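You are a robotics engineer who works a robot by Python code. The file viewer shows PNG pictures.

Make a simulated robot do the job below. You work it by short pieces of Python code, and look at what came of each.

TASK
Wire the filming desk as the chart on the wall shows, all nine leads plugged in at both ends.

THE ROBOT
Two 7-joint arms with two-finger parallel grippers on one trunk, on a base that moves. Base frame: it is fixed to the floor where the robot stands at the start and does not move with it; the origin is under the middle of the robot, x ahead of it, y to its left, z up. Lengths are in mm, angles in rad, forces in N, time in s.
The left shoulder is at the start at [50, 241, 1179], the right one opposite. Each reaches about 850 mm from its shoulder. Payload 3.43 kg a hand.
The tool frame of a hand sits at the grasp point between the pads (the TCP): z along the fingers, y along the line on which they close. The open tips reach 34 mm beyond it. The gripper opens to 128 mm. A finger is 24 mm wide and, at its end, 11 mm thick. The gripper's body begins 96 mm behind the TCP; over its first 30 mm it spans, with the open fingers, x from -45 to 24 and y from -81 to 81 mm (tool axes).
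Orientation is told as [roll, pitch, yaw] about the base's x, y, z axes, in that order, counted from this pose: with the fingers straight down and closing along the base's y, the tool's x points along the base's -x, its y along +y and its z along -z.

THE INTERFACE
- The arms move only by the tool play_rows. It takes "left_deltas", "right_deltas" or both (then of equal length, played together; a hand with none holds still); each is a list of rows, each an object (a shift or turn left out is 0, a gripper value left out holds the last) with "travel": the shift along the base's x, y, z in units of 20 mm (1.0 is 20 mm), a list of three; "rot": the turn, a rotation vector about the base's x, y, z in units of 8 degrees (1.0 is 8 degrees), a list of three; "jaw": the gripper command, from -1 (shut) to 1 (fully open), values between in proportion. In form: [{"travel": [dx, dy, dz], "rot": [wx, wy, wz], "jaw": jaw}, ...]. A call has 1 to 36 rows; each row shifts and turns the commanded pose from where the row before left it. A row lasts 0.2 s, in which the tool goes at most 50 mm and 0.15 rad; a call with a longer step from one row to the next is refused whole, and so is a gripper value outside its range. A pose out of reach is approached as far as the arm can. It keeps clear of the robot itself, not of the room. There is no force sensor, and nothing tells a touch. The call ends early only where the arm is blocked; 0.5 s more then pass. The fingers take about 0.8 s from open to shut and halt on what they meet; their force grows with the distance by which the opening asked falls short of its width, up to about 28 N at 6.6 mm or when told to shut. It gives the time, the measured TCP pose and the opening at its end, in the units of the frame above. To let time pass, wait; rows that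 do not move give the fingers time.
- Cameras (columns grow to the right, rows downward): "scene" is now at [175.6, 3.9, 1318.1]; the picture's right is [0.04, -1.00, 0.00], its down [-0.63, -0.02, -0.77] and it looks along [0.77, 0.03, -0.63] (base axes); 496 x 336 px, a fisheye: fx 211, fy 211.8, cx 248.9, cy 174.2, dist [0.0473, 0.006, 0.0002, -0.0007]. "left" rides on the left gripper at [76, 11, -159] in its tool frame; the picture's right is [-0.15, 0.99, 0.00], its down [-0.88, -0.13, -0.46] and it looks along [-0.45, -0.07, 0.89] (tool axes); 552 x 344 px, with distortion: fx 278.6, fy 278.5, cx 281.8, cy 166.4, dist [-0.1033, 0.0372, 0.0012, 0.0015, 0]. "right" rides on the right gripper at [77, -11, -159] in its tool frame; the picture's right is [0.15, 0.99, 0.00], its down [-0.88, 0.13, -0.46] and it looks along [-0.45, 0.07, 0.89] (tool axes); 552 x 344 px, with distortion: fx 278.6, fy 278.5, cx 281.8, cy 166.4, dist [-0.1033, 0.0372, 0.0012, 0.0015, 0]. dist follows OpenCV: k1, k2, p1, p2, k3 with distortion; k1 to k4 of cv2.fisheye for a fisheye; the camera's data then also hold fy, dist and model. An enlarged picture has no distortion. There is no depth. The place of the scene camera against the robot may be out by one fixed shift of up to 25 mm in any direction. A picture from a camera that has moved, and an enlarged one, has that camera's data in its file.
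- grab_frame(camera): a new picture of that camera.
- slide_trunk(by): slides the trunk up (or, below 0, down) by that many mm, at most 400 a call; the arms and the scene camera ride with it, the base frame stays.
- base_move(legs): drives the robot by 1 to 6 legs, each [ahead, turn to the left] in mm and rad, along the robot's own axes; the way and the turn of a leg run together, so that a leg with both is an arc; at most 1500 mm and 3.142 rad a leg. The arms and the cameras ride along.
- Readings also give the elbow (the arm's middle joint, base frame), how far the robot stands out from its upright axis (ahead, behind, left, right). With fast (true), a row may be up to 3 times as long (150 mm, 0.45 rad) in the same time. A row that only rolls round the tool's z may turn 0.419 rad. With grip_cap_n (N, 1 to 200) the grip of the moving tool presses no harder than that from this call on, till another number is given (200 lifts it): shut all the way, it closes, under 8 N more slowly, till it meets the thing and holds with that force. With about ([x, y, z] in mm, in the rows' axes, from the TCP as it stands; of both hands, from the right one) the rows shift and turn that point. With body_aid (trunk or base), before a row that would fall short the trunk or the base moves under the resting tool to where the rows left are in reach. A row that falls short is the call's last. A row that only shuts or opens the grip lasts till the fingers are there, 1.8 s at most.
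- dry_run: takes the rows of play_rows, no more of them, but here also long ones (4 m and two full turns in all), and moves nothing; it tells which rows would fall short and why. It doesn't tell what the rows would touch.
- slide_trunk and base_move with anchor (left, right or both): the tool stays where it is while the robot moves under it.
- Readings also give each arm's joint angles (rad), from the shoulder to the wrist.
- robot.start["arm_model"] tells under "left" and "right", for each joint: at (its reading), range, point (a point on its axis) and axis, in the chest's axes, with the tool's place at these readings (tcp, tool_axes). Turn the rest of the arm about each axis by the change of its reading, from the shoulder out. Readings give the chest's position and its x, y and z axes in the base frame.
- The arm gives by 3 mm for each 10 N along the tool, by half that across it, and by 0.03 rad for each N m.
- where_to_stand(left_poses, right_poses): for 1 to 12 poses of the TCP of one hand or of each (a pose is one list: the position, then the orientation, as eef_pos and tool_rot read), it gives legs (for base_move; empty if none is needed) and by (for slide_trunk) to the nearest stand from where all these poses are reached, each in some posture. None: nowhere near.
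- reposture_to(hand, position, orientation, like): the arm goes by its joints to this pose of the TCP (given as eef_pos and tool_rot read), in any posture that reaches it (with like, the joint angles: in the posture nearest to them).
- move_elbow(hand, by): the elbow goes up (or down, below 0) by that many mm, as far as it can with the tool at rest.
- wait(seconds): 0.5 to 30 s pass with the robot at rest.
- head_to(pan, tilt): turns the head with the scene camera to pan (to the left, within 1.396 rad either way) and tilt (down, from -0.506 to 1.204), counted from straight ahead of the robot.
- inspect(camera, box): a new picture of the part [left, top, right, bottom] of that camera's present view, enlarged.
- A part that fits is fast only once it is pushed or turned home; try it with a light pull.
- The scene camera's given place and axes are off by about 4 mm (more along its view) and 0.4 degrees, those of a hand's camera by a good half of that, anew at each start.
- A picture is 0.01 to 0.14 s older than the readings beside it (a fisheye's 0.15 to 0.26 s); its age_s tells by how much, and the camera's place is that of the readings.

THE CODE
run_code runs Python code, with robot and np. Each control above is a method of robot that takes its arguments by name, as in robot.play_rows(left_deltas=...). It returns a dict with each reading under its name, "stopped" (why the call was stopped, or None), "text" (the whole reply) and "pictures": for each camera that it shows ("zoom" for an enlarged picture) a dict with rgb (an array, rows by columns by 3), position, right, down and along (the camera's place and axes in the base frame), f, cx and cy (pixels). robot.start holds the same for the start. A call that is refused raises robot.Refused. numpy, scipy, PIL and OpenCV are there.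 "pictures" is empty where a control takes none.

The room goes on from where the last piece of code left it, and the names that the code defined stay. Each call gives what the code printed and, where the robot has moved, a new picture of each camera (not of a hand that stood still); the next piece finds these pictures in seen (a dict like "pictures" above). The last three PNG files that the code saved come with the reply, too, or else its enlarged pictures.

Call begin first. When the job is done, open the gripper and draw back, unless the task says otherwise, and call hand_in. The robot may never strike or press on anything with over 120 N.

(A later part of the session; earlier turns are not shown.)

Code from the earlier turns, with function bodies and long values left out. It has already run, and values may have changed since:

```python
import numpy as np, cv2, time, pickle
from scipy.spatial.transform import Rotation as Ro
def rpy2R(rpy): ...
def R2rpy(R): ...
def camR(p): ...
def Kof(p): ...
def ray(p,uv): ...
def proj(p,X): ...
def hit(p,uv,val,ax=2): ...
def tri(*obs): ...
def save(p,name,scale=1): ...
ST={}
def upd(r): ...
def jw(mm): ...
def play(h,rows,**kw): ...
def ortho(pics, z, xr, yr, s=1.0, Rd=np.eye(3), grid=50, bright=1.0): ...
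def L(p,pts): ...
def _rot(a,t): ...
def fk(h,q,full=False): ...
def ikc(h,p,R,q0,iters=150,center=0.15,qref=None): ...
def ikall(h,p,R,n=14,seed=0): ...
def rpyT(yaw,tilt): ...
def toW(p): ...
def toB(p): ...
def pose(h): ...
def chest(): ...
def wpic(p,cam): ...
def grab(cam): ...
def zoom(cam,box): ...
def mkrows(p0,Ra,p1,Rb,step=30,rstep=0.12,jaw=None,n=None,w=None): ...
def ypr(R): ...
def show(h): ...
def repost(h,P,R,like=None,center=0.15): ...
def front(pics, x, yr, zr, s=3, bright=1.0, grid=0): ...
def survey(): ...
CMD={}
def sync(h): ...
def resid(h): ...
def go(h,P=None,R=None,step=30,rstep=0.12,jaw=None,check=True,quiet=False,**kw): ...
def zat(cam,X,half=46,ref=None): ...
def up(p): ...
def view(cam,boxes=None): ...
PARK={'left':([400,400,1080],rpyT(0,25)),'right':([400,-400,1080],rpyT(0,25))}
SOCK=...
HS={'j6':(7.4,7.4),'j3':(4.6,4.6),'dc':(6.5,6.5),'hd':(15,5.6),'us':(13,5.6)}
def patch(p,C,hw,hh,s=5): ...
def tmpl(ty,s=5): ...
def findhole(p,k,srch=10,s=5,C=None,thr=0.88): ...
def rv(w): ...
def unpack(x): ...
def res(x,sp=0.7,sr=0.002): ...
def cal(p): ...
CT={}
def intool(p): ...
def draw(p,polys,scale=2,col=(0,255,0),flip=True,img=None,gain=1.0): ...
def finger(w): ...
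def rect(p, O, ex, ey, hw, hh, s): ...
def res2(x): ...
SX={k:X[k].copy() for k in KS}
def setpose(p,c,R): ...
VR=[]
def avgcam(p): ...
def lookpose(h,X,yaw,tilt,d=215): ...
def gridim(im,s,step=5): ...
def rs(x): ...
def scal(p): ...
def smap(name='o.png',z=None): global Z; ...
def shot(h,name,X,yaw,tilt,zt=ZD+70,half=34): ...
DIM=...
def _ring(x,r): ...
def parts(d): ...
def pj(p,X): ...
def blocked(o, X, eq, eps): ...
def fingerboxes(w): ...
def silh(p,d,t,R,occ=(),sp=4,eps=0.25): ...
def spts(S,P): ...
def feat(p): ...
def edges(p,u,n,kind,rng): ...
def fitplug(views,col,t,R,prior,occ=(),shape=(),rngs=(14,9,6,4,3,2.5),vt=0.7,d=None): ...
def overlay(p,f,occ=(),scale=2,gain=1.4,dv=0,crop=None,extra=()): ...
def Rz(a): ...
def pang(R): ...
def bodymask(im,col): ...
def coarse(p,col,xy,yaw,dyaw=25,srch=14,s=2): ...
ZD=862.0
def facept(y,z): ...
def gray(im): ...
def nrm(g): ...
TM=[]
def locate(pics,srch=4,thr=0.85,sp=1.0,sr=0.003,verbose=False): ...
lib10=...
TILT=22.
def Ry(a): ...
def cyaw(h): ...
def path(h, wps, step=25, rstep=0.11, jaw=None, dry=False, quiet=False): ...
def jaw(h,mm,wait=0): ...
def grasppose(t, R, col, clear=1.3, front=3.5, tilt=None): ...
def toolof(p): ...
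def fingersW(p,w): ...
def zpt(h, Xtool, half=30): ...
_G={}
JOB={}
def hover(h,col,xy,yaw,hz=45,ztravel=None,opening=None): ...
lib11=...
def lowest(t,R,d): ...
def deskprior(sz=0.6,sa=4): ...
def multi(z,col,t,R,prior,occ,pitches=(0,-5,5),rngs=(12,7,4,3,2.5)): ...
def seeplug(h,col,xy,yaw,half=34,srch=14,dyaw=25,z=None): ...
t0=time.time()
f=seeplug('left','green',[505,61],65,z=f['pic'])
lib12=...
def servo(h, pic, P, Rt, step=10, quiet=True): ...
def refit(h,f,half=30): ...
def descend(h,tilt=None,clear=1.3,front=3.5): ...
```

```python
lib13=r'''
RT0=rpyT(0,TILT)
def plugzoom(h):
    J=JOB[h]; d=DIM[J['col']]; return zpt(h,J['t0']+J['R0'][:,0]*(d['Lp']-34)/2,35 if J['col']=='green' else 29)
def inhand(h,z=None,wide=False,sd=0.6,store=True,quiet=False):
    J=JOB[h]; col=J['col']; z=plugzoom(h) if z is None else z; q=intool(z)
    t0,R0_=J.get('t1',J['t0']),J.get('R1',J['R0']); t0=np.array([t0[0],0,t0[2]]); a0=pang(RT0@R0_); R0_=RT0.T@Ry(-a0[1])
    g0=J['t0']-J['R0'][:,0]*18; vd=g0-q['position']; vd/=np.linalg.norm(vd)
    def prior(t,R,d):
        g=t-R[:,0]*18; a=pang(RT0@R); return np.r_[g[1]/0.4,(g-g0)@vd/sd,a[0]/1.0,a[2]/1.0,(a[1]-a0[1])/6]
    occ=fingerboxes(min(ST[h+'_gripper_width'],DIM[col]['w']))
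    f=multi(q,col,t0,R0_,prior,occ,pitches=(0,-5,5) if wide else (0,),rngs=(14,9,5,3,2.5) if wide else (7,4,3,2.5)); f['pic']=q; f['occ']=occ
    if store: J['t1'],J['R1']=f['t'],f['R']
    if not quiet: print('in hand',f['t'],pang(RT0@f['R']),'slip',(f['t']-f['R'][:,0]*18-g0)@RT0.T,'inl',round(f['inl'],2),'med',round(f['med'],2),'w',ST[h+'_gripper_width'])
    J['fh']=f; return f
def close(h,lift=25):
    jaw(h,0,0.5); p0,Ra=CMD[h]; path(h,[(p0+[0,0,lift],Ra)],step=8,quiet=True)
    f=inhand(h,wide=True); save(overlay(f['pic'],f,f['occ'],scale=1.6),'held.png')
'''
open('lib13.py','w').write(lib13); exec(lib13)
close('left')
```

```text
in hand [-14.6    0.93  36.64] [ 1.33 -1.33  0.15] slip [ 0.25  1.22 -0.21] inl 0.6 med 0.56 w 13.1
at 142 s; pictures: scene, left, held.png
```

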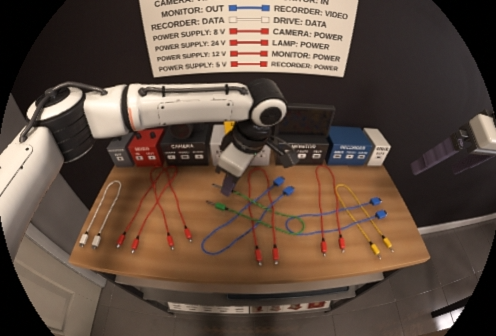

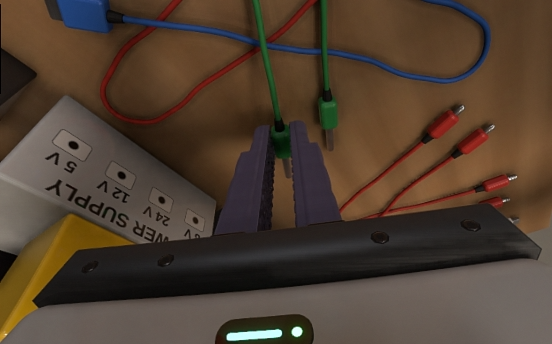

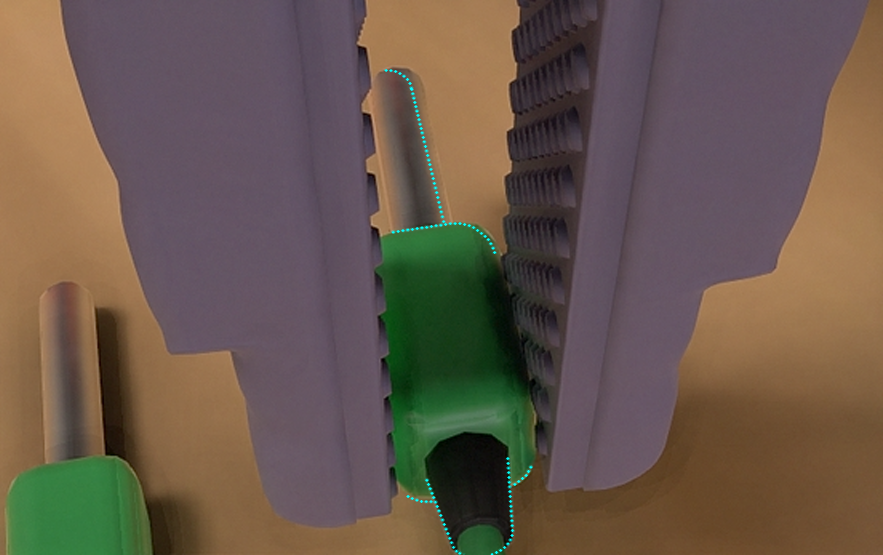

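```python
lib13=r'''
RT0=rpyT(0,TILT)
def plugzoom(h):
    J=JOB[h]; d=DIM[J['col']]; t=np.array([J['t0'][0],0,J['t0'][2]]); return zpt(h,t+J['R0'][:,0]*(d['Lp']-40)/2,36 if J['col']=='green' else 29)
def inhand(h,z=None,wide=False,sd=0.6,store=True,quiet=False):
    J=JOB[h]; col=J['col']; z=plugzoom(h) if z is None else z; q=intool(z)
    t0,R0_=J.get('t1',J['t0']),J.get('R1',J['R0']); a0=pang(RT0@R0_); R0_=RT0.T@Ry(-a0[1]); t0=np.array([t0[0],0,t0[2]])
    g0=J['t0']-J['R0'][:,0]*18; g0[1]=0; vd=g0-q['position']; vd/=np.linalg.norm(vd); vn=np.cross(vd,[0,1,0])
    def prior(t,R,d):
        g=t-R[:,0]*18; a=pang(RT0@R); return np.r_[g[1]/0.2,(g-g0)@vd/sd,a[0]/0.4,a[2]/0.6,(a[1]-a0[1])/6]
    occ=fingerboxes(min(ST[h+'_gripper_width'],DIM[col]['w'])+0.8); best=None
    for a,s in ([(0,0),(-4,0),(4,0),(0,0.8),(0,-0.8),(-8,0),(8,0)] if wide else [(0,0)]):
        Rn=R0_@Ry(-a); f=fitplug([q],col,t0+(Rn-R0_)[:,0]*18+vn*s,Rn,prior,occ,rngs=(6,4,3,2.5)); f['sc']=f['inl']-0.3*f['med']
        if best is None or f['sc']>best['sc']: best=f
    f=best; f['pic']=q; f['occ']=occ
    if store: J['t1'],J['R1']=f['t'],f['R']
    if not quiet: print('in hand',f['t'],pang(RT0@f['R']),'slip',(f['t']-f['R'][:,0]*18-g0)@RT0.T,'inl',round(f['inl'],2),'med',round(f['med'],2),'w',ST[h+'_gripper_width'])
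    J['fh']=f; return f
def close(h,lift=25):
    jaw(h,0,0.5); p0,Ra=CMD[h]; path(h,[(p0+[0,0,lift],Ra)],step=8,quiet=True)
    f=inhand(h,wide=True); save(overlay(f['pic'],f,f['occ'],scale=1.6),'held.png')
'''
open('lib13.py','w').write(lib13); exec(lib13)
J=JOB['left']; J.pop('t1');J.pop('R1')
f=inhand('left',wide=True); save(overlay(f['pic'],f,f['occ'],scale=2.2),'held.png')
```

```text
in hand [-14.75   0.2   36.97] [ 0.06 -1.15 -0.04] slip [ 0.51  0.18 -0.5 ] inl 0.59 med 0.35 w 13.1
at 142 s; pictures: held.png
```

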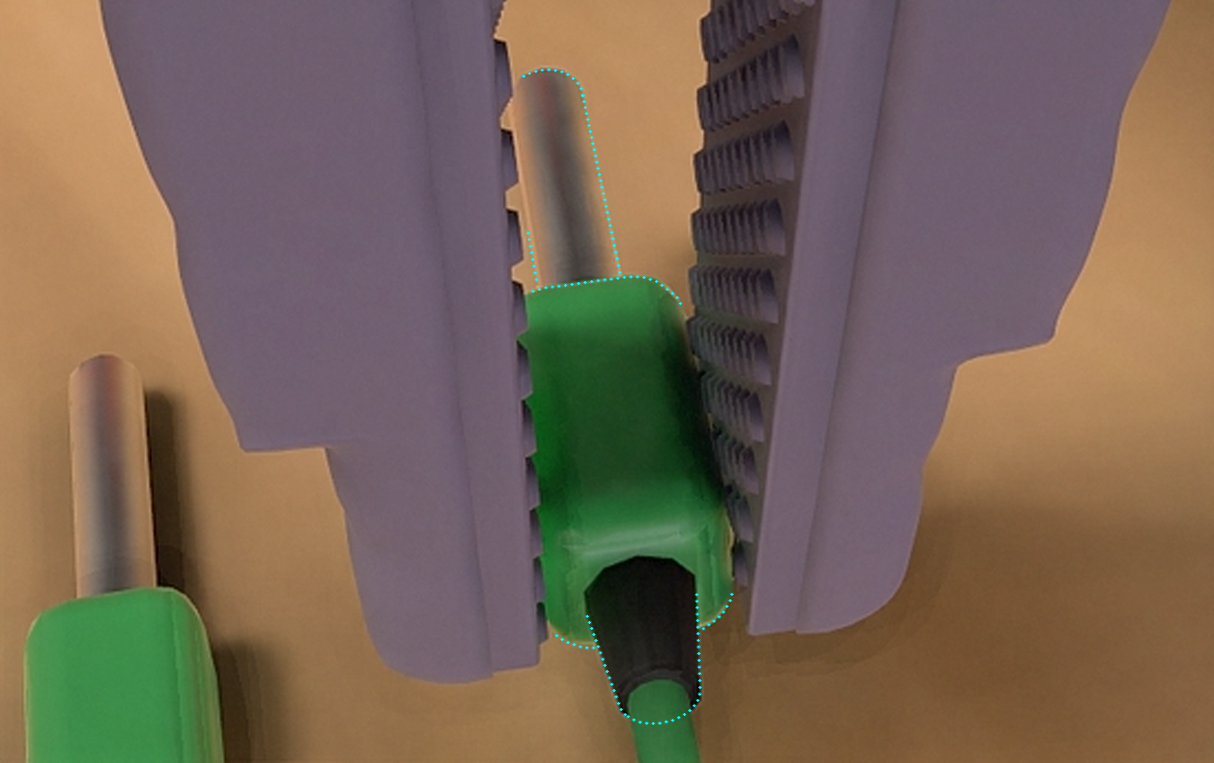

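```python
s=open('lib8.py').read().replace("_ring(-d['L']+0.5,d.get('r1',3.7))","_ring(-d['L'],d.get('r1',3.7)-0.06)").replace("ok&=~blocked(o,X,eq,eps if j<3 else 0.5)","ok&=~blocked(o,X,eq,(-0.1 if (k==2 and j==0) else eps) if j<3 else 0.5)")
a=s.index("_oc=np.array"); b=s.index("def deskprior"); exec(s[a:b]); open('lib8.py','w').write(s)
lib14=r'''
RS=Rz(0.094)
def inspose(h,k,gap,dy=0,dz=0):
    # tool pose that puts the pin's tip gap mm before socket k
    J=JOB[h]; Rt=RS@J['R1'].T; t=SX[k]+RS@[-(DIM[J['col']]['Lp']+gap),dy,dz]
    return t-Rt@J['t1'],Rt
def facepics(h):
    return [avgcam(zoom(h,b)) for b in([95,110,279,225],[285,110,469,225])]
def measure(h,k,name='ins.png',wide=False,store=True,fit=True):
    J=JOB[h]; ps=facepics(h); z=plugzoom(h); L=locate(ps+[avgcam(z)])
    if L is None: raise RuntimeError('not located')
    c,R,n,med=L; zw=setpose(z,c,R); tp,tR=toolof(zw)
    f=inhand(h,z,wide=wide,store=store,quiet=True) if fit else J['fh']
    t=tp+tR@f['t']; Rp=tR@f['R']; tip=t+Rp[:,0]*f['d']['Lp']; e=(tip-SX[k])@RS; a=pang(RS.T@Rp)
    lag=tp-CMD[h][0]
    print(f"{k}: tip {e} ang {a} body {((t-SX[k])@RS)} | hand {f['t']} p{pang(RT0@f['R'])[1]:.1f} inl {f['inl']:.2f} med {f['med']:.2f} | loc {n} {med:.2f} | lag {lag}")
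    J.update(tip=e,ang=a,zw=zw,lag=lag,body=(t-SX[k])@RS)
    if name:
        w,hh=HS[SOCK[k][1]]; S=SX[k]
        ring=np.array([[0,w/2*np.cos(x),hh/2*np.sin(x)] for x in np.linspace(0,2*np.pi,33)]) if not DIM[J['col']]['flat'] else np.array([[0,w/2,hh/2],[0,-w/2,hh/2],[0,-w/2,-hh/2],[0,w/2,-hh/2],[0,w/2,hh/2]])
        save(overlay(f['pic'],f,f['occ'],scale=1.6,extra=[(ring+S-tp)@tR]),name)
    return e,a
def correct(h,k,gap,dy=0,dz=0,step=4):
    P,Rt=inspose(h,k,gap,dy,dz); servo(h,JOB[h]['zw'],P,Rt,step=step)
'''
open('lib14.py','w').write(lib14); exec(lib14)
f=inhand('left',wide=True)
P,Rt=inspose('left','mix_in',14); print(P,ypr(Rt))
p0=CMD['left'][0]
path('left',[(p0+[0,10,25],cyaw('left'),TILT),([510,200,945],50,TILT),([520,330,945],10,TILT),(P-[15,0,-5],Rt),(P,Rt)],step=20)
measure('left','mix_in',wide=True)
```

```text
in hand [-14.77   0.19  37.02] [ 0.05 -1.1  -0.06] slip [ 0.55  0.17 -0.56] inl 0.67 med 0.32 w 13.1
[549.85 342.04 928.86] [ 0.02 23.1   0.06]
left cmd [549.85 342.04 928.86] [ 0.02 23.1   0.06] res [ 0.4   0.57  1.34 -0.06 -0.11  0.31] w 13.1 q [ 1.73  1.1  -1.87  1.76  1.34 -1.1   0.75]
mix_in: tip [-13.15  -0.21   2.42] ang [ 0.52 -0.07 -0.  ] body [-42.95  -0.48   2.45] | hand [-14.67   0.26  36.78] p-1.2 inl 0.87 med 0.26 | loc 15 0.02 | lag [ 1.01 -0.66  2.25]
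at 146 s; pictures: scene, left, ins.png
```

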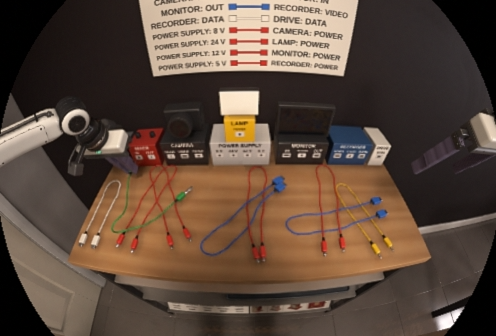

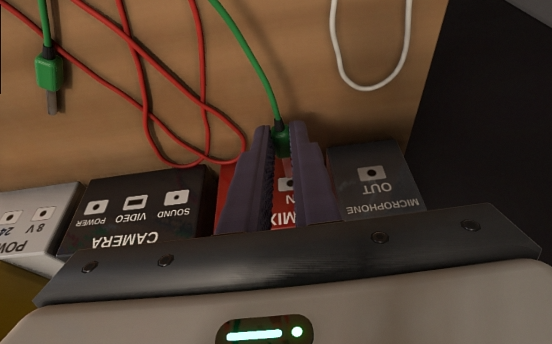

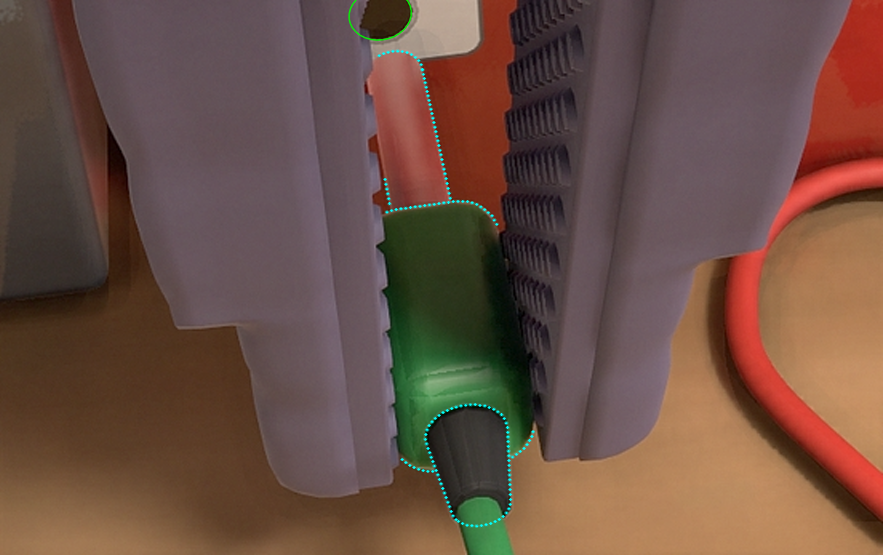

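```python
lib15=r'''
def side(h,k,cam='scene',name='side.png',half=14):
    J=JOB[h]; S=SX[k]
    cf=scal if cam=='scene' else avgcam
    g=cf(grab(cam)); z=cf(zat(cam,S-[18,0,0],half,g)); w=cf(zat(cam,S+[0,0,10],half*2.5,g))
    L=locate([z,w],sp=1.0,sr=0.003,srch=5,thr=0.8,verbose=True); z=setpose(z,L[0],L[1])
    zw=J['zw']; tp,tR=toolof(zw); f=J['fh']; t=tp+tR@f['t']; R=tR@f['R']; occ=fingersW(zw,ST[h+'_gripper_width'])
    vd=t-zw['position']; vd/=np.linalg.norm(vd)
    def prior(tt,RR,d):
        e=tt-t; a=e@vd; return np.r_[a/1.5,(e-a*vd)/0.1,Ro.from_matrix(RR@R.T).as_rotvec()/0.008]
    f2=fitplug([z],f['col'],t,R,prior,occ,rngs=(4,3,2,2))
    print('side view moves it by',f2['t']-t,'ang',pang(f2['R']),'inl',round(f2['inl'],2),'med',round(f2['med'],2),'n',f2['n'])
    f1=dict(f,t=t,R=R); save(np.hstack([overlay(z,f1,occ,scale=3,crop=(700,600)),overlay(z,f2,occ,scale=3,crop=(700,600))]),name)
'''
open('lib15.py','w').write(lib15); exec(lib15)
correct('left','mix_in',3); measure('left','mix_in'); side('left','mix_in')
```

```text
mix_in: tip [-3.39  0.75 -0.39] ang [-0.04  0.15 -0.14] body [-33.19   0.77  -0.47] | hand [-14.75   0.25  36.85] p-1.0 inl 0.86 med 0.26 | loc 14 0.02 | lag [0.55 0.18 1.85]
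loc n 22 med 0.039 d [-0.63 -0.06  1.19] [-0.04  0.04  0.11]
side view moves it by [-0.11 -0.   -0.06] ang [-0.05  0.42 -0.15] inl 0.67 med 0.29 n 51
at 147 s; pictures: scene, left, ins.png, side.png
```

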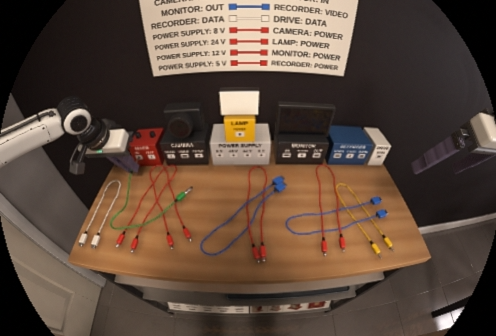

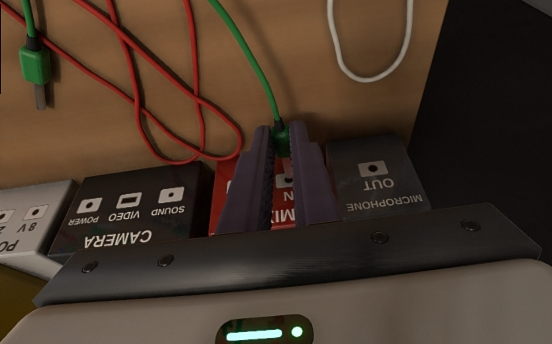

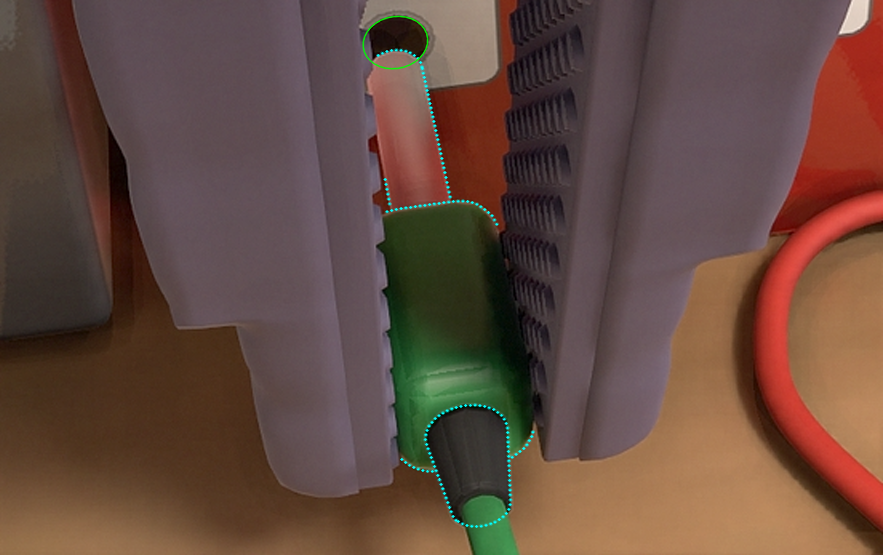

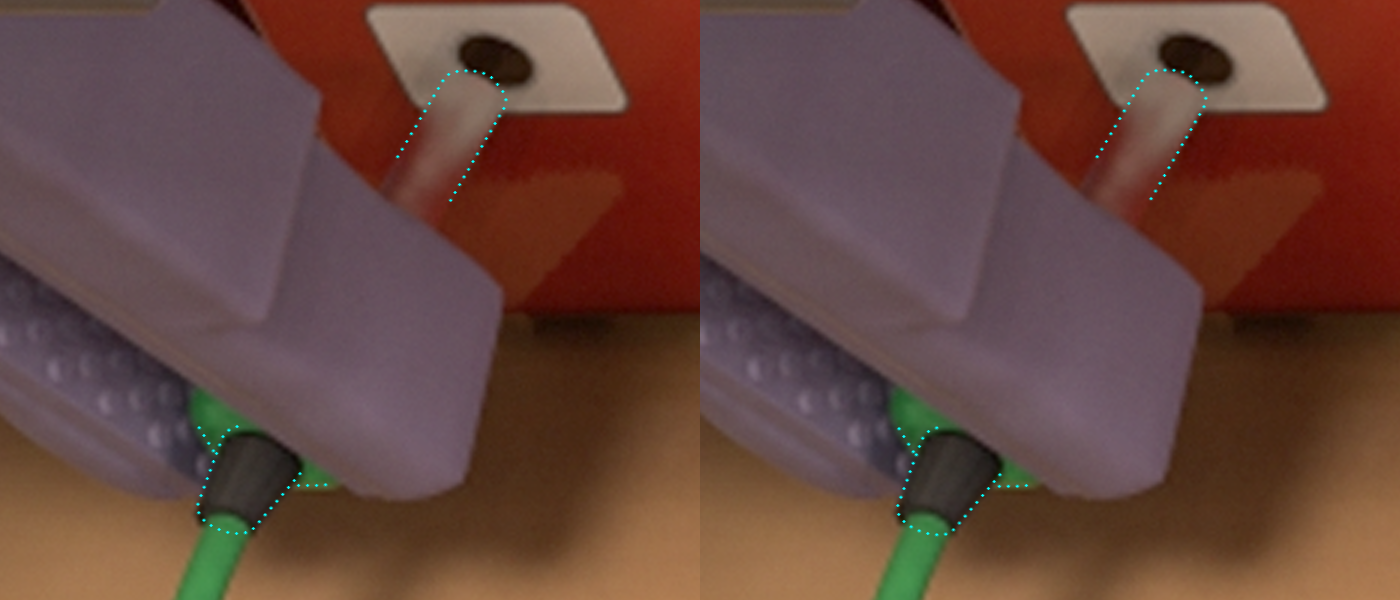

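```python
zw=JOB['left']['zw']
im,ok=patch(zw,SX['mix_in'],14,10,20); im=gridim(np.clip(im*1.5,0,255).astype(np.uint8),20,step=2)
ims=[im]
for vi in(5,7):
    for p in VR[vi]:
        im,ok=patch(p,SX['mix_in'],14,10,20)
        if ok.all(): ims.append(gridim(np.clip(im*1.2,0,255).astype(np.uint8),20,step=2)); break
save(np.hstack(ims),'a.png',0.85)
ps=facepics('left')+[avgcam(plugzoom('left'))]
for n_,p0 in enumerate(ps):
    p=setpose(p0,zw['position'],camR(zw))
    for C,hw,hh,T in TM:
        u=pj(p,C)
        if not(0<u[0]<552 and 0<u[1]<345): continue
        im,ok=patch(p,C,hw+2,hh+2,4); m=cv2.matchTemplate(gray(im),T,cv2.TM_CCOEFF_NORMED); j,i=np.unravel_index(np.nanargmax(m),m.shape)
        if m[j,i]>0.7 and 0<i<16 and 0<j<16:
            di=0.5*(m[j,i-1]-m[j,i+1])/(m[j,i-1]-2*m[j,i]+m[j,i+1]); dj=0.5*(m[j-1,i]-m[j+1,i])/(m[j-1,i]-2*m[j,i]+m[j+1,i])
            print(n_,C[1:].round(),round(float(m[j,i]),2),np.array([2-(i+di)/4,2-(j+dj)/4]))
```

```text
0 [242. 901.] 1.0 [-0.01  0.03]
0 [224. 901.] 1.0 [0.   0.01]
0 [240. 917.] 0.98 [-0.08  0.08]
0 [226. 917.] 0.97 [0.36 0.04]
0 [200. 901.] 0.99 [-0.01 -0.03]
0 [182. 901.] 0.99 [-0.04 -0.04]
0 [198. 917.] 0.99 [0.32 0.02]
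0 [184. 917.] 0.99 [0.24 0.04]
1 [424. 901.] 0.99 [-0.06  0.02]
1 [406. 901.] 0.99 [-0.01  0.05]
1 [422. 917.] 0.98 [ 0.01 -0.03]
1 [408. 917.] 0.96 [ 0.02 -0.02]
1 [394. 937.] 0.99 [ 0.02 -0.01]
1 [408. 937.] 0.99 [ 0.02 -0.01]
at 147 s; pictures: a.png
```

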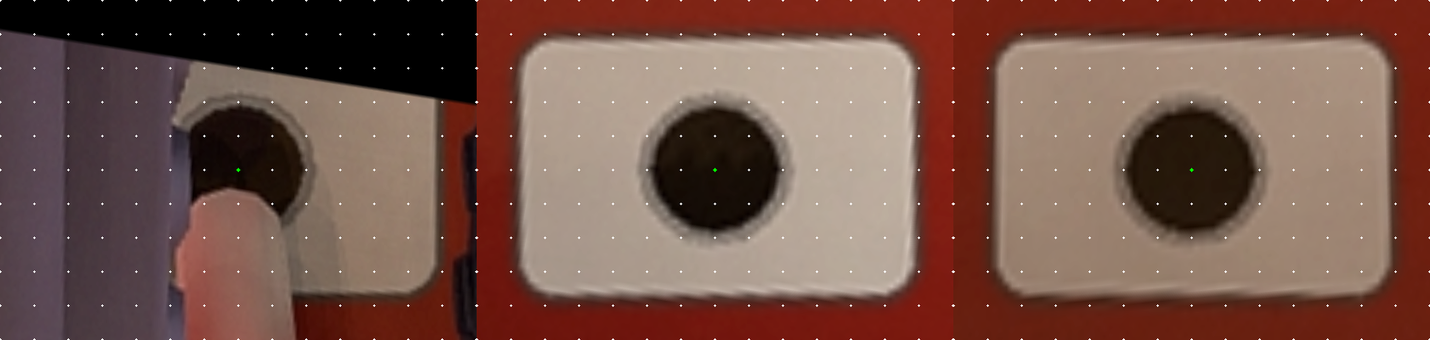

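```python
def adv(h,dx,dy=0,dz=0,step=2.5):
    p0,Ra=CMD[h]; path(h,[(p0+RS@[dx,dy,dz],Ra)],step=step,quiet=True)
correct('left','mix_in',1.5); measure('left','mix_in')
e=JOB['left']['tip']
if np.abs(e[1:]).max()>0.4: adv('left',0,-e[1],-e[2]); measure('left','mix_in')
adv('left',5); measure('left','mix_in',store=False)
```

```text
mix_in: tip [-0.9   0.48  0.54] ang [ 0.04  0.21 -0.15] body [-30.7    0.46   0.43] | hand [-14.75   0.25  36.85] p-1.0 inl 0.88 med 0.24 | loc 14 0.02 | lag [1.05 0.67 2.18]
mix_in: tip [-1.4  -0.14 -0.17] ang [-0.01 -0.34 -0.15] body [-31.2   -0.13   0.  ] | hand [-14.73   0.25  36.84] p-1.0 inl 0.88 med 0.25 | loc 14 0.02 | lag [0.84 0.61 2.56]
mix_in: tip [ 2.71 -0.4  -0.44] ang [ 0.03 -0.99 -0.23] body [-27.08  -0.42   0.08] | hand [-14.58   0.23  37.04] p-1.6 inl 0.80 med 0.39 | loc 14 0.02 | lag [0.03 0.29 2.89]
at 149 s; pictures: scene, left, ins.png
```

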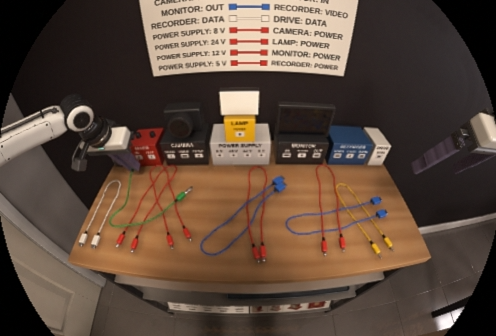

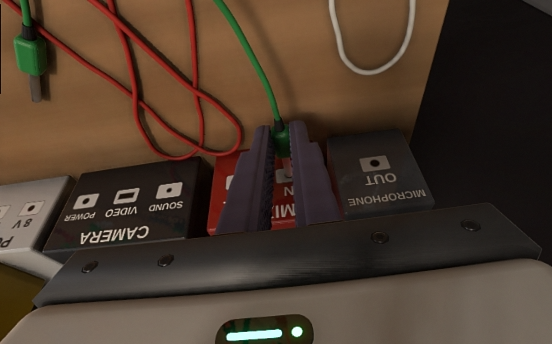

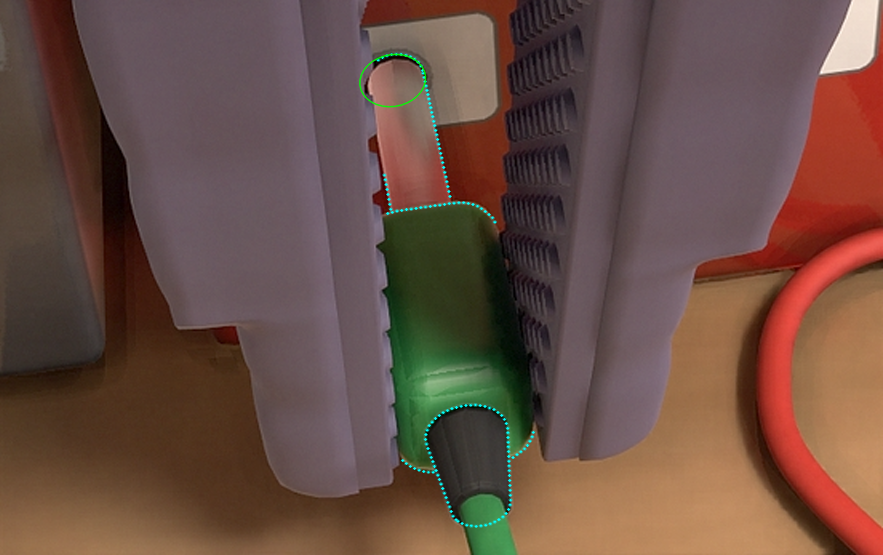

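```python
s=open('lib13.py').read().replace("store=True,quiet=False):","store=True,quiet=False,xocc=()):").replace("+0.8); best=None","+0.8)+list(xocc); best=None"); open('lib13.py','w').write(s); exec(s)
s=open('lib14.py').read().replace("store=store,quiet=True)","store=store,quiet=True,xocc=[(np.array([[x,y,z_] for x in(0,60) for y in(-40,40) for z_ in(-40,40)])+SX[k]-tp)@tR])"); open('lib14.py','w').write(s); exec(s)
for dx in(8,10,6):
    adv('left',dx); e,a=measure('left','mix_in',store=False)
    if JOB['left']['lag'][0]<-2.5: break
```

```text
mix_in: tip [10.24 -0.17 -0.29] ang [ 0.26 -0.79 -0.04] body [-19.56  -0.31   0.12] | hand [-14.62   0.23  37.1 ] p-1.5 inl 0.79 med 0.38 | loc 16 0.02 | lag [-0.55  0.21  2.92]
mix_in: tip [18.19 -0.07 -0.61] ang [ 0.04 -1.21  0.16] body [-11.61  -0.09   0.02] | hand [-14.6    0.24  37.28] p-1.7 inl 0.85 med 0.38 | loc 15 0.02 | lag [-2.56  0.45  3.09]
at 151 s; pictures: scene, left, ins.png
```

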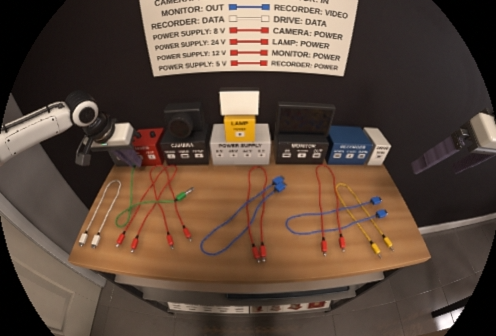

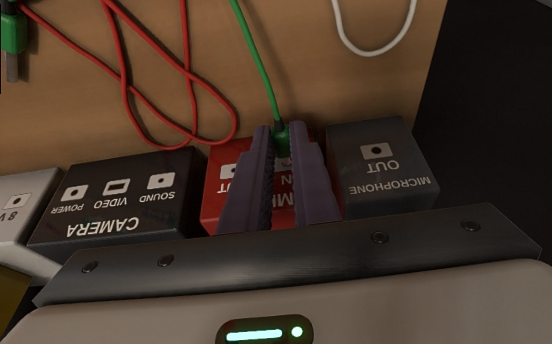

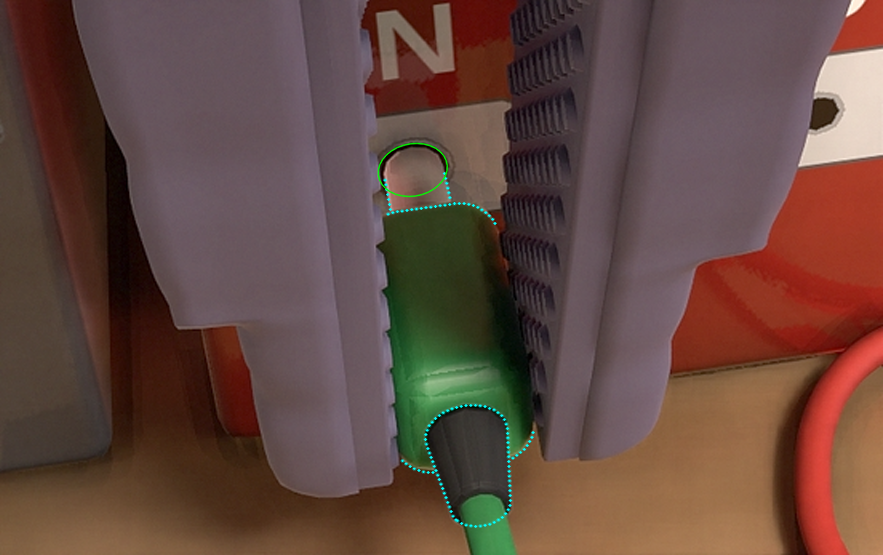

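```python
def push(h,k,dx,gain=1.0):
    # level the plug about the socket's mouth and advance by dx
    J=JOB[h]; tp,tR=toolof(J['zw']); t=tp+tR@J['t1']; Rp=tR@J['R1']; Rn=rv(gain*Ro.from_matrix(RS@Rp.T).as_rotvec())
    M=t+Rp[:,0]*max(0,(SX[k][0]-t[0])); p0,Ra=CMD[h]
    path(h,[(p0+(Rn-np.eye(3))@(tp-M)+RS@[dx,0,0],Rn@Ra)],step=2.5,quiet=True)
push('left','mix_in',3); measure('left','mix_in',store=False)
push('left','mix_in',3); measure('left','mix_in',store=False)
```

```text
mix_in: tip [19.54 -0.1  -0.57] ang [-0.16 -1.01 -0.08] body [-10.25  -0.01  -0.05] | hand [-14.6    0.26  37.25] p-1.8 inl 0.84 med 0.33 | loc 15 0.02 | lag [-4.08  0.61  3.2 ]
mix_in: tip [23.2  -0.13 -0.69] ang [-0.22 -1.02 -0.03] body [-6.6  -0.01 -0.15] | hand [-14.62   0.24  37.35] p-1.8 inl 0.81 med 0.39 | loc 15 0.01 | lag [-3.35  0.79  3.34]
at 153 s; pictures: scene, left, ins.png
```

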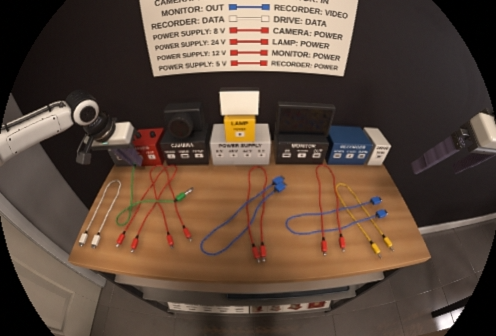

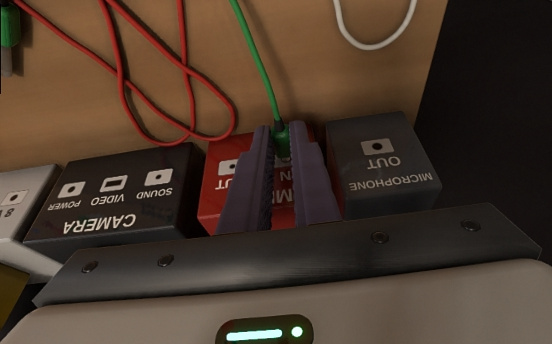

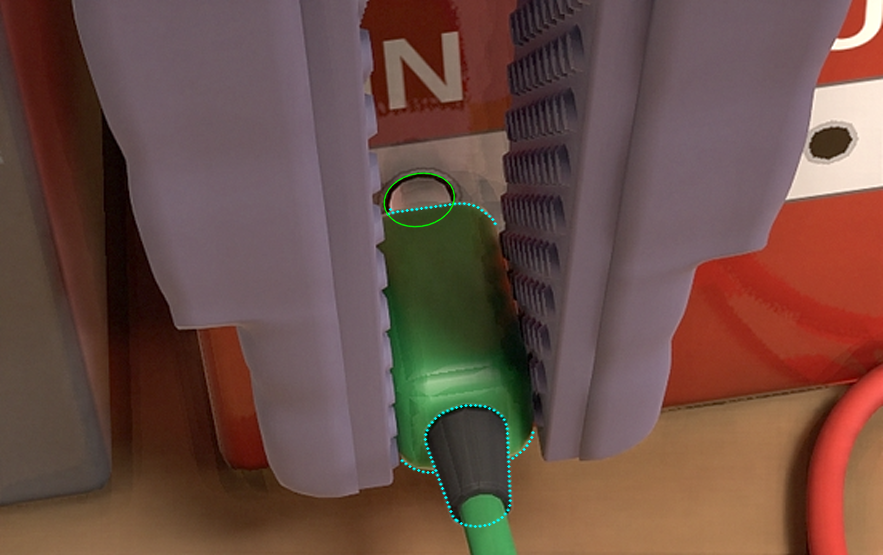

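```python
for dx in(3.5,3,2,1.5):
    push('left','mix_in',dx,gain=0.5); measure('left','mix_in',store=False); J=JOB['left']
    if J['lag'][0]<-7: break
```

```text
mix_in: tip [26.48 -0.18  0.37] ang [-0.09  0.21  0.24] body [-3.32 -0.13  0.26] | hand [-14.73   0.2   36.78] p-0.9 inl 0.81 med 0.34 | loc 15 0.01 | lag [-3.6   0.6   3.06]
mix_in: tip [29.34 -0.1  -0.47] ang [-0.05 -0.54  0.05] body [-0.46 -0.07 -0.19] | hand [-14.6    0.24  37.21] p-1.7 inl 0.83 med 0.32 | loc 15 0.01 | lag [-3.81  0.61  3.02]
mix_in: tip [29.6  -0.15 -0.49] ang [-0.09 -0.67  0.08] body [-0.2  -0.1  -0.14] | hand [-14.58   0.21  37.19] p-1.7 inl 0.83 med 0.32 | loc 15 0.01 | lag [-5.51  0.57  3.09]
!! clock: 155.0
left_eef_pos: [726.9, 330.9, 929.8]
left_tool_rot: [0.005, -0.4, 0.149]
left_gripper_width: 13.1
left_joint angles: [1.686, 0.972, -1.831, 1.548, 1.4, -1.082, 0.646]
left_elbow: [359.1, 418.7, 1193.6]
right_eef_pos: [644.0, -432.1, 1083.1]
right_tool_rot: [0.001, -0.438, 0.152]
right_gripper_width: 127.8
right_joint angles: [1.648, 1.574, -1.204, 2.173, 1.578, -1.574, 0.592]
right_elbow: [335.8, -634.1, 1183.4]
left joints allow a turn about the tool's z of: [3.665, -2.269]
trunk tr
Traceback (most recent call last):
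  File "code43", line 3, in <module>
    push('left','mix_in',dx,gain=0.5); measure('left','mix_in',store=False); J=JOB['left']
    ~~~~^^^^^^^^^^^^^^^^^^^^^^^^^^^^^
  File "code42", line 6, in push
    path(h,[(p0+(Rn-np.eye(3))@(tp-M)+RS@[dx,0,0],Rn@Ra)],step=2.5,quiet=True)
    ~~~~^^^^^^^^^^^^^^^^^^^^^^^^^^^^^^^^^^^^^^^^^^^^^^^^^^^^^^^^^^^^^^^^^^^^^^
RuntimeError: move fell short
at 155 s; pictures: scene, left, ins.png
```

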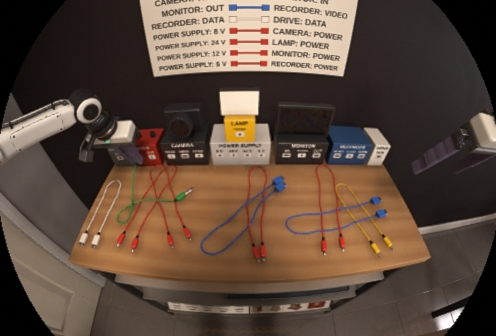

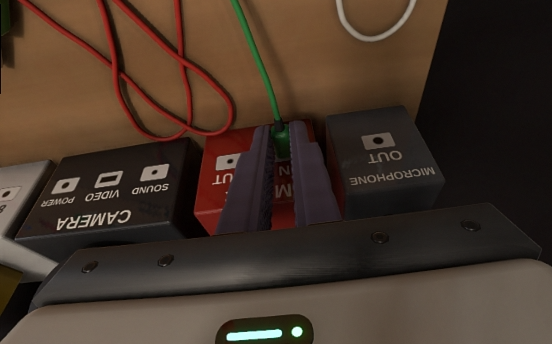

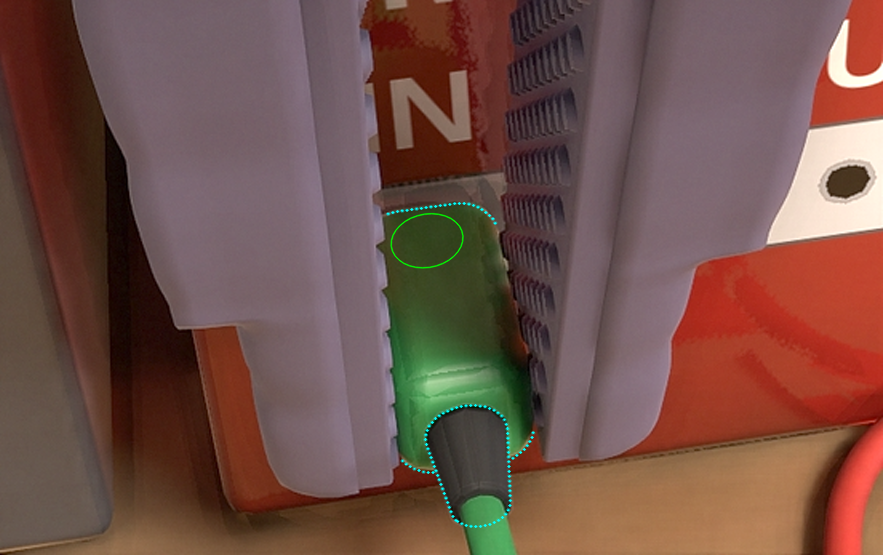

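```python
s=open('lib10.py').read().replace("np.abs(e[:3]).max()>6","np.abs(e[:3]).max()>11"); open('lib10.py','w').write(s); a=s.index('def path'); b=s.index('def jaw'); exec(s[a:b])
measure('left','mix_in',store=False)
J=JOB['left']; J['lag0']=np.array([0.9,0.6,2.4]); print(ypr(CMD['left'][1]),ypr(toolof(J['zw'])[1]))
tp,tR=toolof(J['zw']); path('left',[(tp-J['lag0'],tR)],step=3,quiet=True); measure('left','mix_in',store=False)
adv('left',-1.2); measure('left','mix_in',store=False)
```

```text
mix_in: tip [29.61 -0.15 -0.43] ang [-0.06 -0.76  0.09] body [-0.19 -0.12 -0.03] | hand [-14.58   0.21  37.15] p-1.6 inl 0.83 med 0.30 | loc 15 0.01 | lag [-6.93  0.5   3.21]
[-0.3  23.66  0.05] [-0.27 22.88  0.23]
mix_in: tip [29.54 -0.12 -0.28] ang [ 0.07 -0.62  0.11] body [-0.26 -0.15  0.05] | hand [-14.59   0.21  37.11] p-1.6 inl 0.83 med 0.29 | loc 16 0.02 | lag [0.81 0.51 2.41]
mix_in: tip [29.6  -0.11 -0.4 ] ang [ 0.12 -0.76  0.19] body [-0.2  -0.17 -0.01] | hand [-14.58   0.2   37.17] p-1.7 inl 0.83 med 0.32 | loc 16 0.02 | lag [2.07 0.43 2.44]
at 156 s; pictures: scene, ins.png
```

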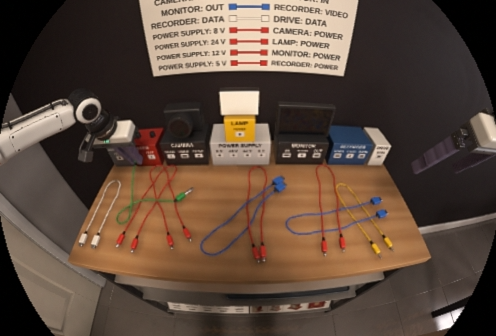

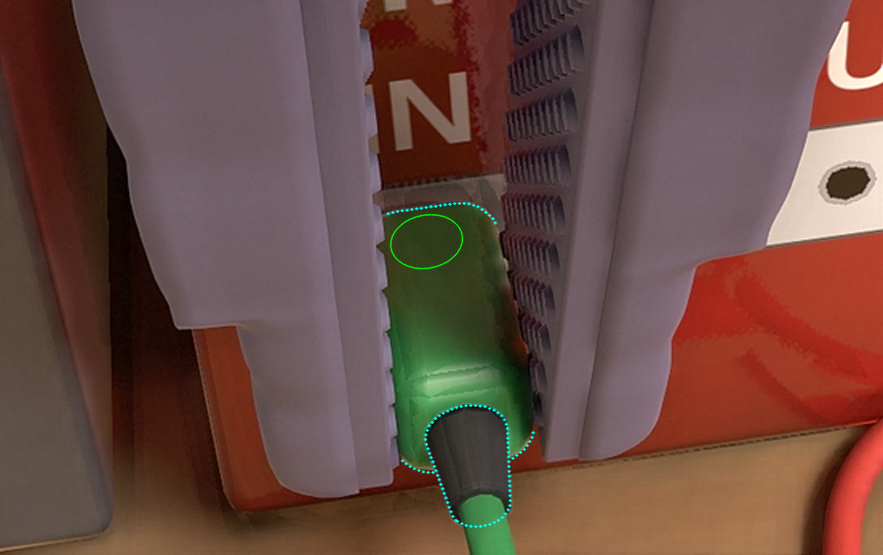

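```python
def release(h,k,park=True):
    J=JOB[h]; jaw(h,DIM[J['col']]['w']+9,0.4); p0,Ra=CMD[h]
    path(h,[(p0+[-6,0,22],Ra)],step=8,quiet=True)
    seated(h,k,J['col'])
    path(h,[(p0+[-50,0,80 if k!='lamp' else 50],Ra)],step=20,quiet=True)
    if park: gopark(h)
def gopark(h):
    P,R=PARK[h]; p0=CMD[h][0]; path(h,[(np.r_[(p0[:2]+P[:2])/2,max(p0[2],1030)],0.5*cyaw(h),25),(P,0,25)],step=40,rstep=0.14,quiet=True)
DONE={}
def seated(h,k,col,name='seat.png'):
    tp,tR=pose(h); z=avgcam(zpt(h,(SX[k]-[15,0,0]-tp)@tR,29)); L=locate(facepics(h)+[z]); z=setpose(z,L[0],L[1]); d=DIM[col]
    occ=fingersW(z,ST[h+'_gripper_width'])+[np.array([[x,y,z_] for x in(0,60) for y in(-40,40) for z_ in(-40,40)])+SX[k]]
    pr=lambda t,R,d: np.r_[((t-SX[k])[1:])/0.3,pang(R)/2.5]
    f=None
    for g in(0.3,1.3,2.5):
        f1=fitplug([z],col,SX[k]-[g,0,0],RS,pr,occ,rngs=(6,4,3,2.5))
        if f is None or f1['inl']>f['inl']: f=f1
    print('SEATED',k,col,'body front vs socket',f['t']-SX[k],pang(f['R']),'inl',round(f['inl'],2)); DONE[k]=(col,f['t']-SX[k])
    if name: save(overlay(z,f,occ,scale=1.4),name)
    return f,z,occ
adv('left',1.4); release('left','mix_in'); smap()
```

```text
Traceback (most recent call last):
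  File "code45", line 22, in <module>
    adv('left',1.4); release('left','mix_in'); smap()
                     ~~~~~~~^^^^^^^^^^^^^^^^^
  File "code45", line 3, in release
    J=JOB[h]; jaw(h,DIM[J['col']]['w']+9,0.4); p0,Ra=CMD[h]
              ~~~^^^^^^^^^^^^^^^^^^^^^^^^^^^^
Refused: 0.4 is not a number from 0.5 to 30
at 157 s; pictures: scene, left
```

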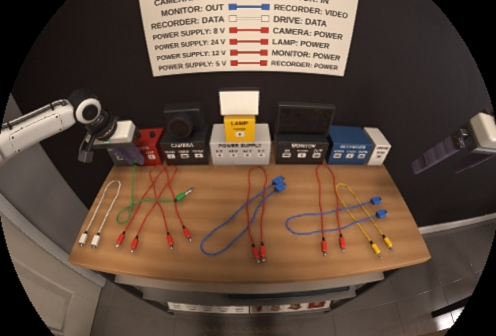

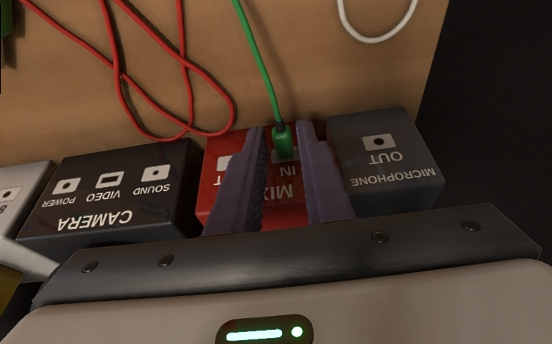

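```python
def jaw(h,mm,wait=0):
    r=upd(robot.play_rows(**{h+'_deltas':[{'jaw':jw(mm)}]}))
    if wait: upd(robot.wait(seconds=max(0.5,wait)))
    return ST[h+'_gripper_width']
release('left','mix_in'); smap()
```

```text
SEATED mix_in green body front vs socket [-0.03 -0.16 -0.17] [ 0.38 -0.57  0.66] inl 0.88
at 162 s; pictures: scene, left, seat.png, o.png
```

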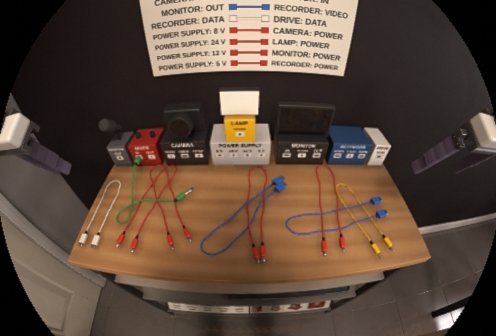

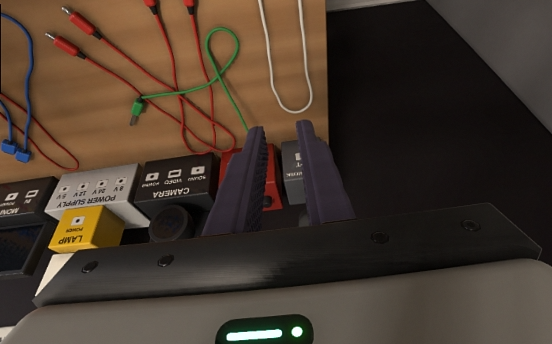

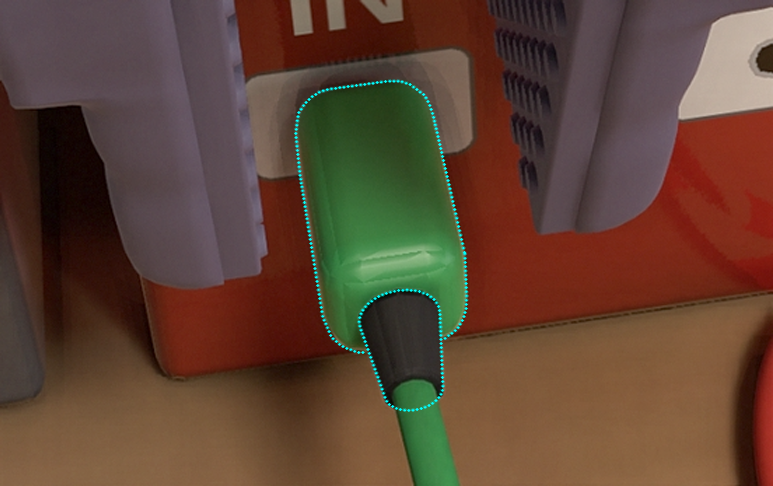

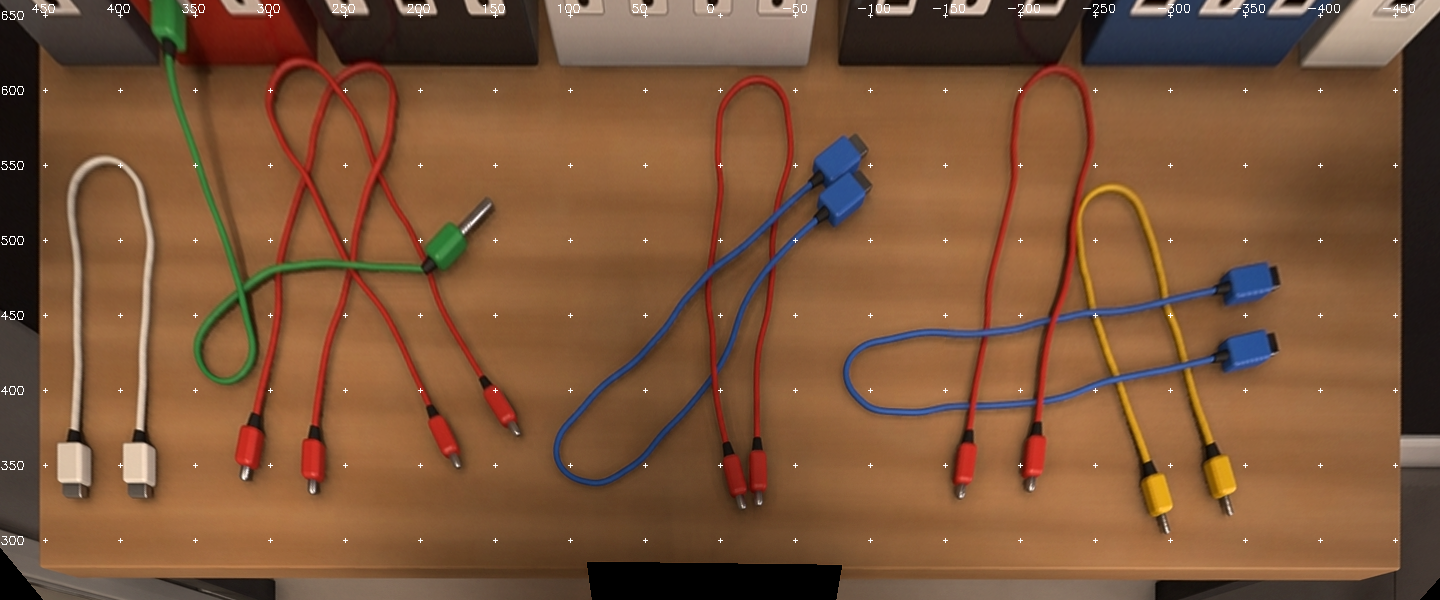

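```python
lib16=r'''
def adv(h,dx,dy=0,dz=0,step=2.5):
    p0,Ra=CMD[h]; path(h,[(p0+RS@[dx,dy,dz],Ra)],step=step,quiet=True)
def push(h,k,dx,gain=1.0):
    J=JOB[h]; tp,tR=toolof(J['zw']); t=tp+tR@J['t1']; Rp=tR@J['R1']; Rn=rv(gain*Ro.from_matrix(RS@Rp.T).as_rotvec())
    M=t+Rp[:,0]*max(0,(SX[k][0]-t[0])); p0,Ra=CMD[h]
    path(h,[(p0+(Rn-np.eye(3))@(tp-M)+RS@[dx,0,0],Rn@Ra)],step=2.5,quiet=True)
def align(h,k,tol=0.35):
    J=JOB[h]; correct(h,k,3.5); measure(h,k); correct(h,k,1.8); e,a=measure(h,k)
    for i in range(5):
        if np.abs(e[1:]).max()<tol and np.abs(a).max()<0.7: break
        if np.abs(a).max()>=0.7: correct(h,k,1.8)
        else: adv(h,0,-0.8*e[1],-0.8*e[2])
        e,a=measure(h,k)
    J['lag0']=J['lag'].copy(); J['Roff']=CMD[h][1]@toolof(J['zw'])[1].T
    return np.abs(e[1:]).max()<0.6 and J['fh']['inl']>0.45
def drive(h,k,maxlag=8.0):
    J=JOB[h]; adv(h,3.6-J['tip'][0]); e,a=measure(h,k,store=False)
    if e[0]<1.2: print('tip did not go in'); return False
    for i in range(14):
        rem=-J['body'][0]; ex=J['lag0'][0]-J['lag'][0]; before=J['body'][0]
        if ex>maxlag: print('lag limit'); return rem<0.6
        dx=min(np.clip(rem+1.0,1.8,5.0),maxlag+0.6-ex+(2 if rem>4 else 0)); push(h,k,dx,gain=0.5); measure(h,k,store=False)
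        if J['body'][0]>-0.7 and J['body'][0]-before<0.3 and J['lag0'][0]-J['lag'][0]>4.5: return True
    return False
def unload(h,k):
    J=JOB[h]; tp,tR=toolof(J['zw']); path(h,[(tp-J['lag0'],J['Roff']@tR)],step=3,quiet=True)
    adv(h,-1.0); measure(h,k,store=False); ok=J['body'][0]>-0.8; print('light pull:','holds' if ok else 'CAME BACK'); adv(h,1.3); return ok
def insert(h,k):
    if not align(h,k): print('not aligned'); return False
    if not drive(h,k): print('not home'); return False
    return unload(h,k)
def carry(h,k,wps,gap=14,step=20):
    P,Rt=inspose(h,k,gap); path(h,list(wps)+[(P-[15,0,-5],Rt),(P,Rt)],step=step); measure(h,k,wide=True)
'''
open('lib16.py','w').write(lib16); exec(lib16)
f=hover('left','green',[497,183],-42,hz=50)
```

```text
left cmd [486.7  192.28 949.32] [-42.  22.   0.] res [ 0.69  0.62  5.08 -0.    0.08  0.05] w 26.0 q [ 1.73  0.99 -1.78  1.97  1.52 -1.1   0.27]
plug green score 0.87 [506.59 174.11 868.88] [-43.32  -0.19   0.22] inl 0.86 med 0.17
at 165 s; pictures: scene, left, hover.png
```

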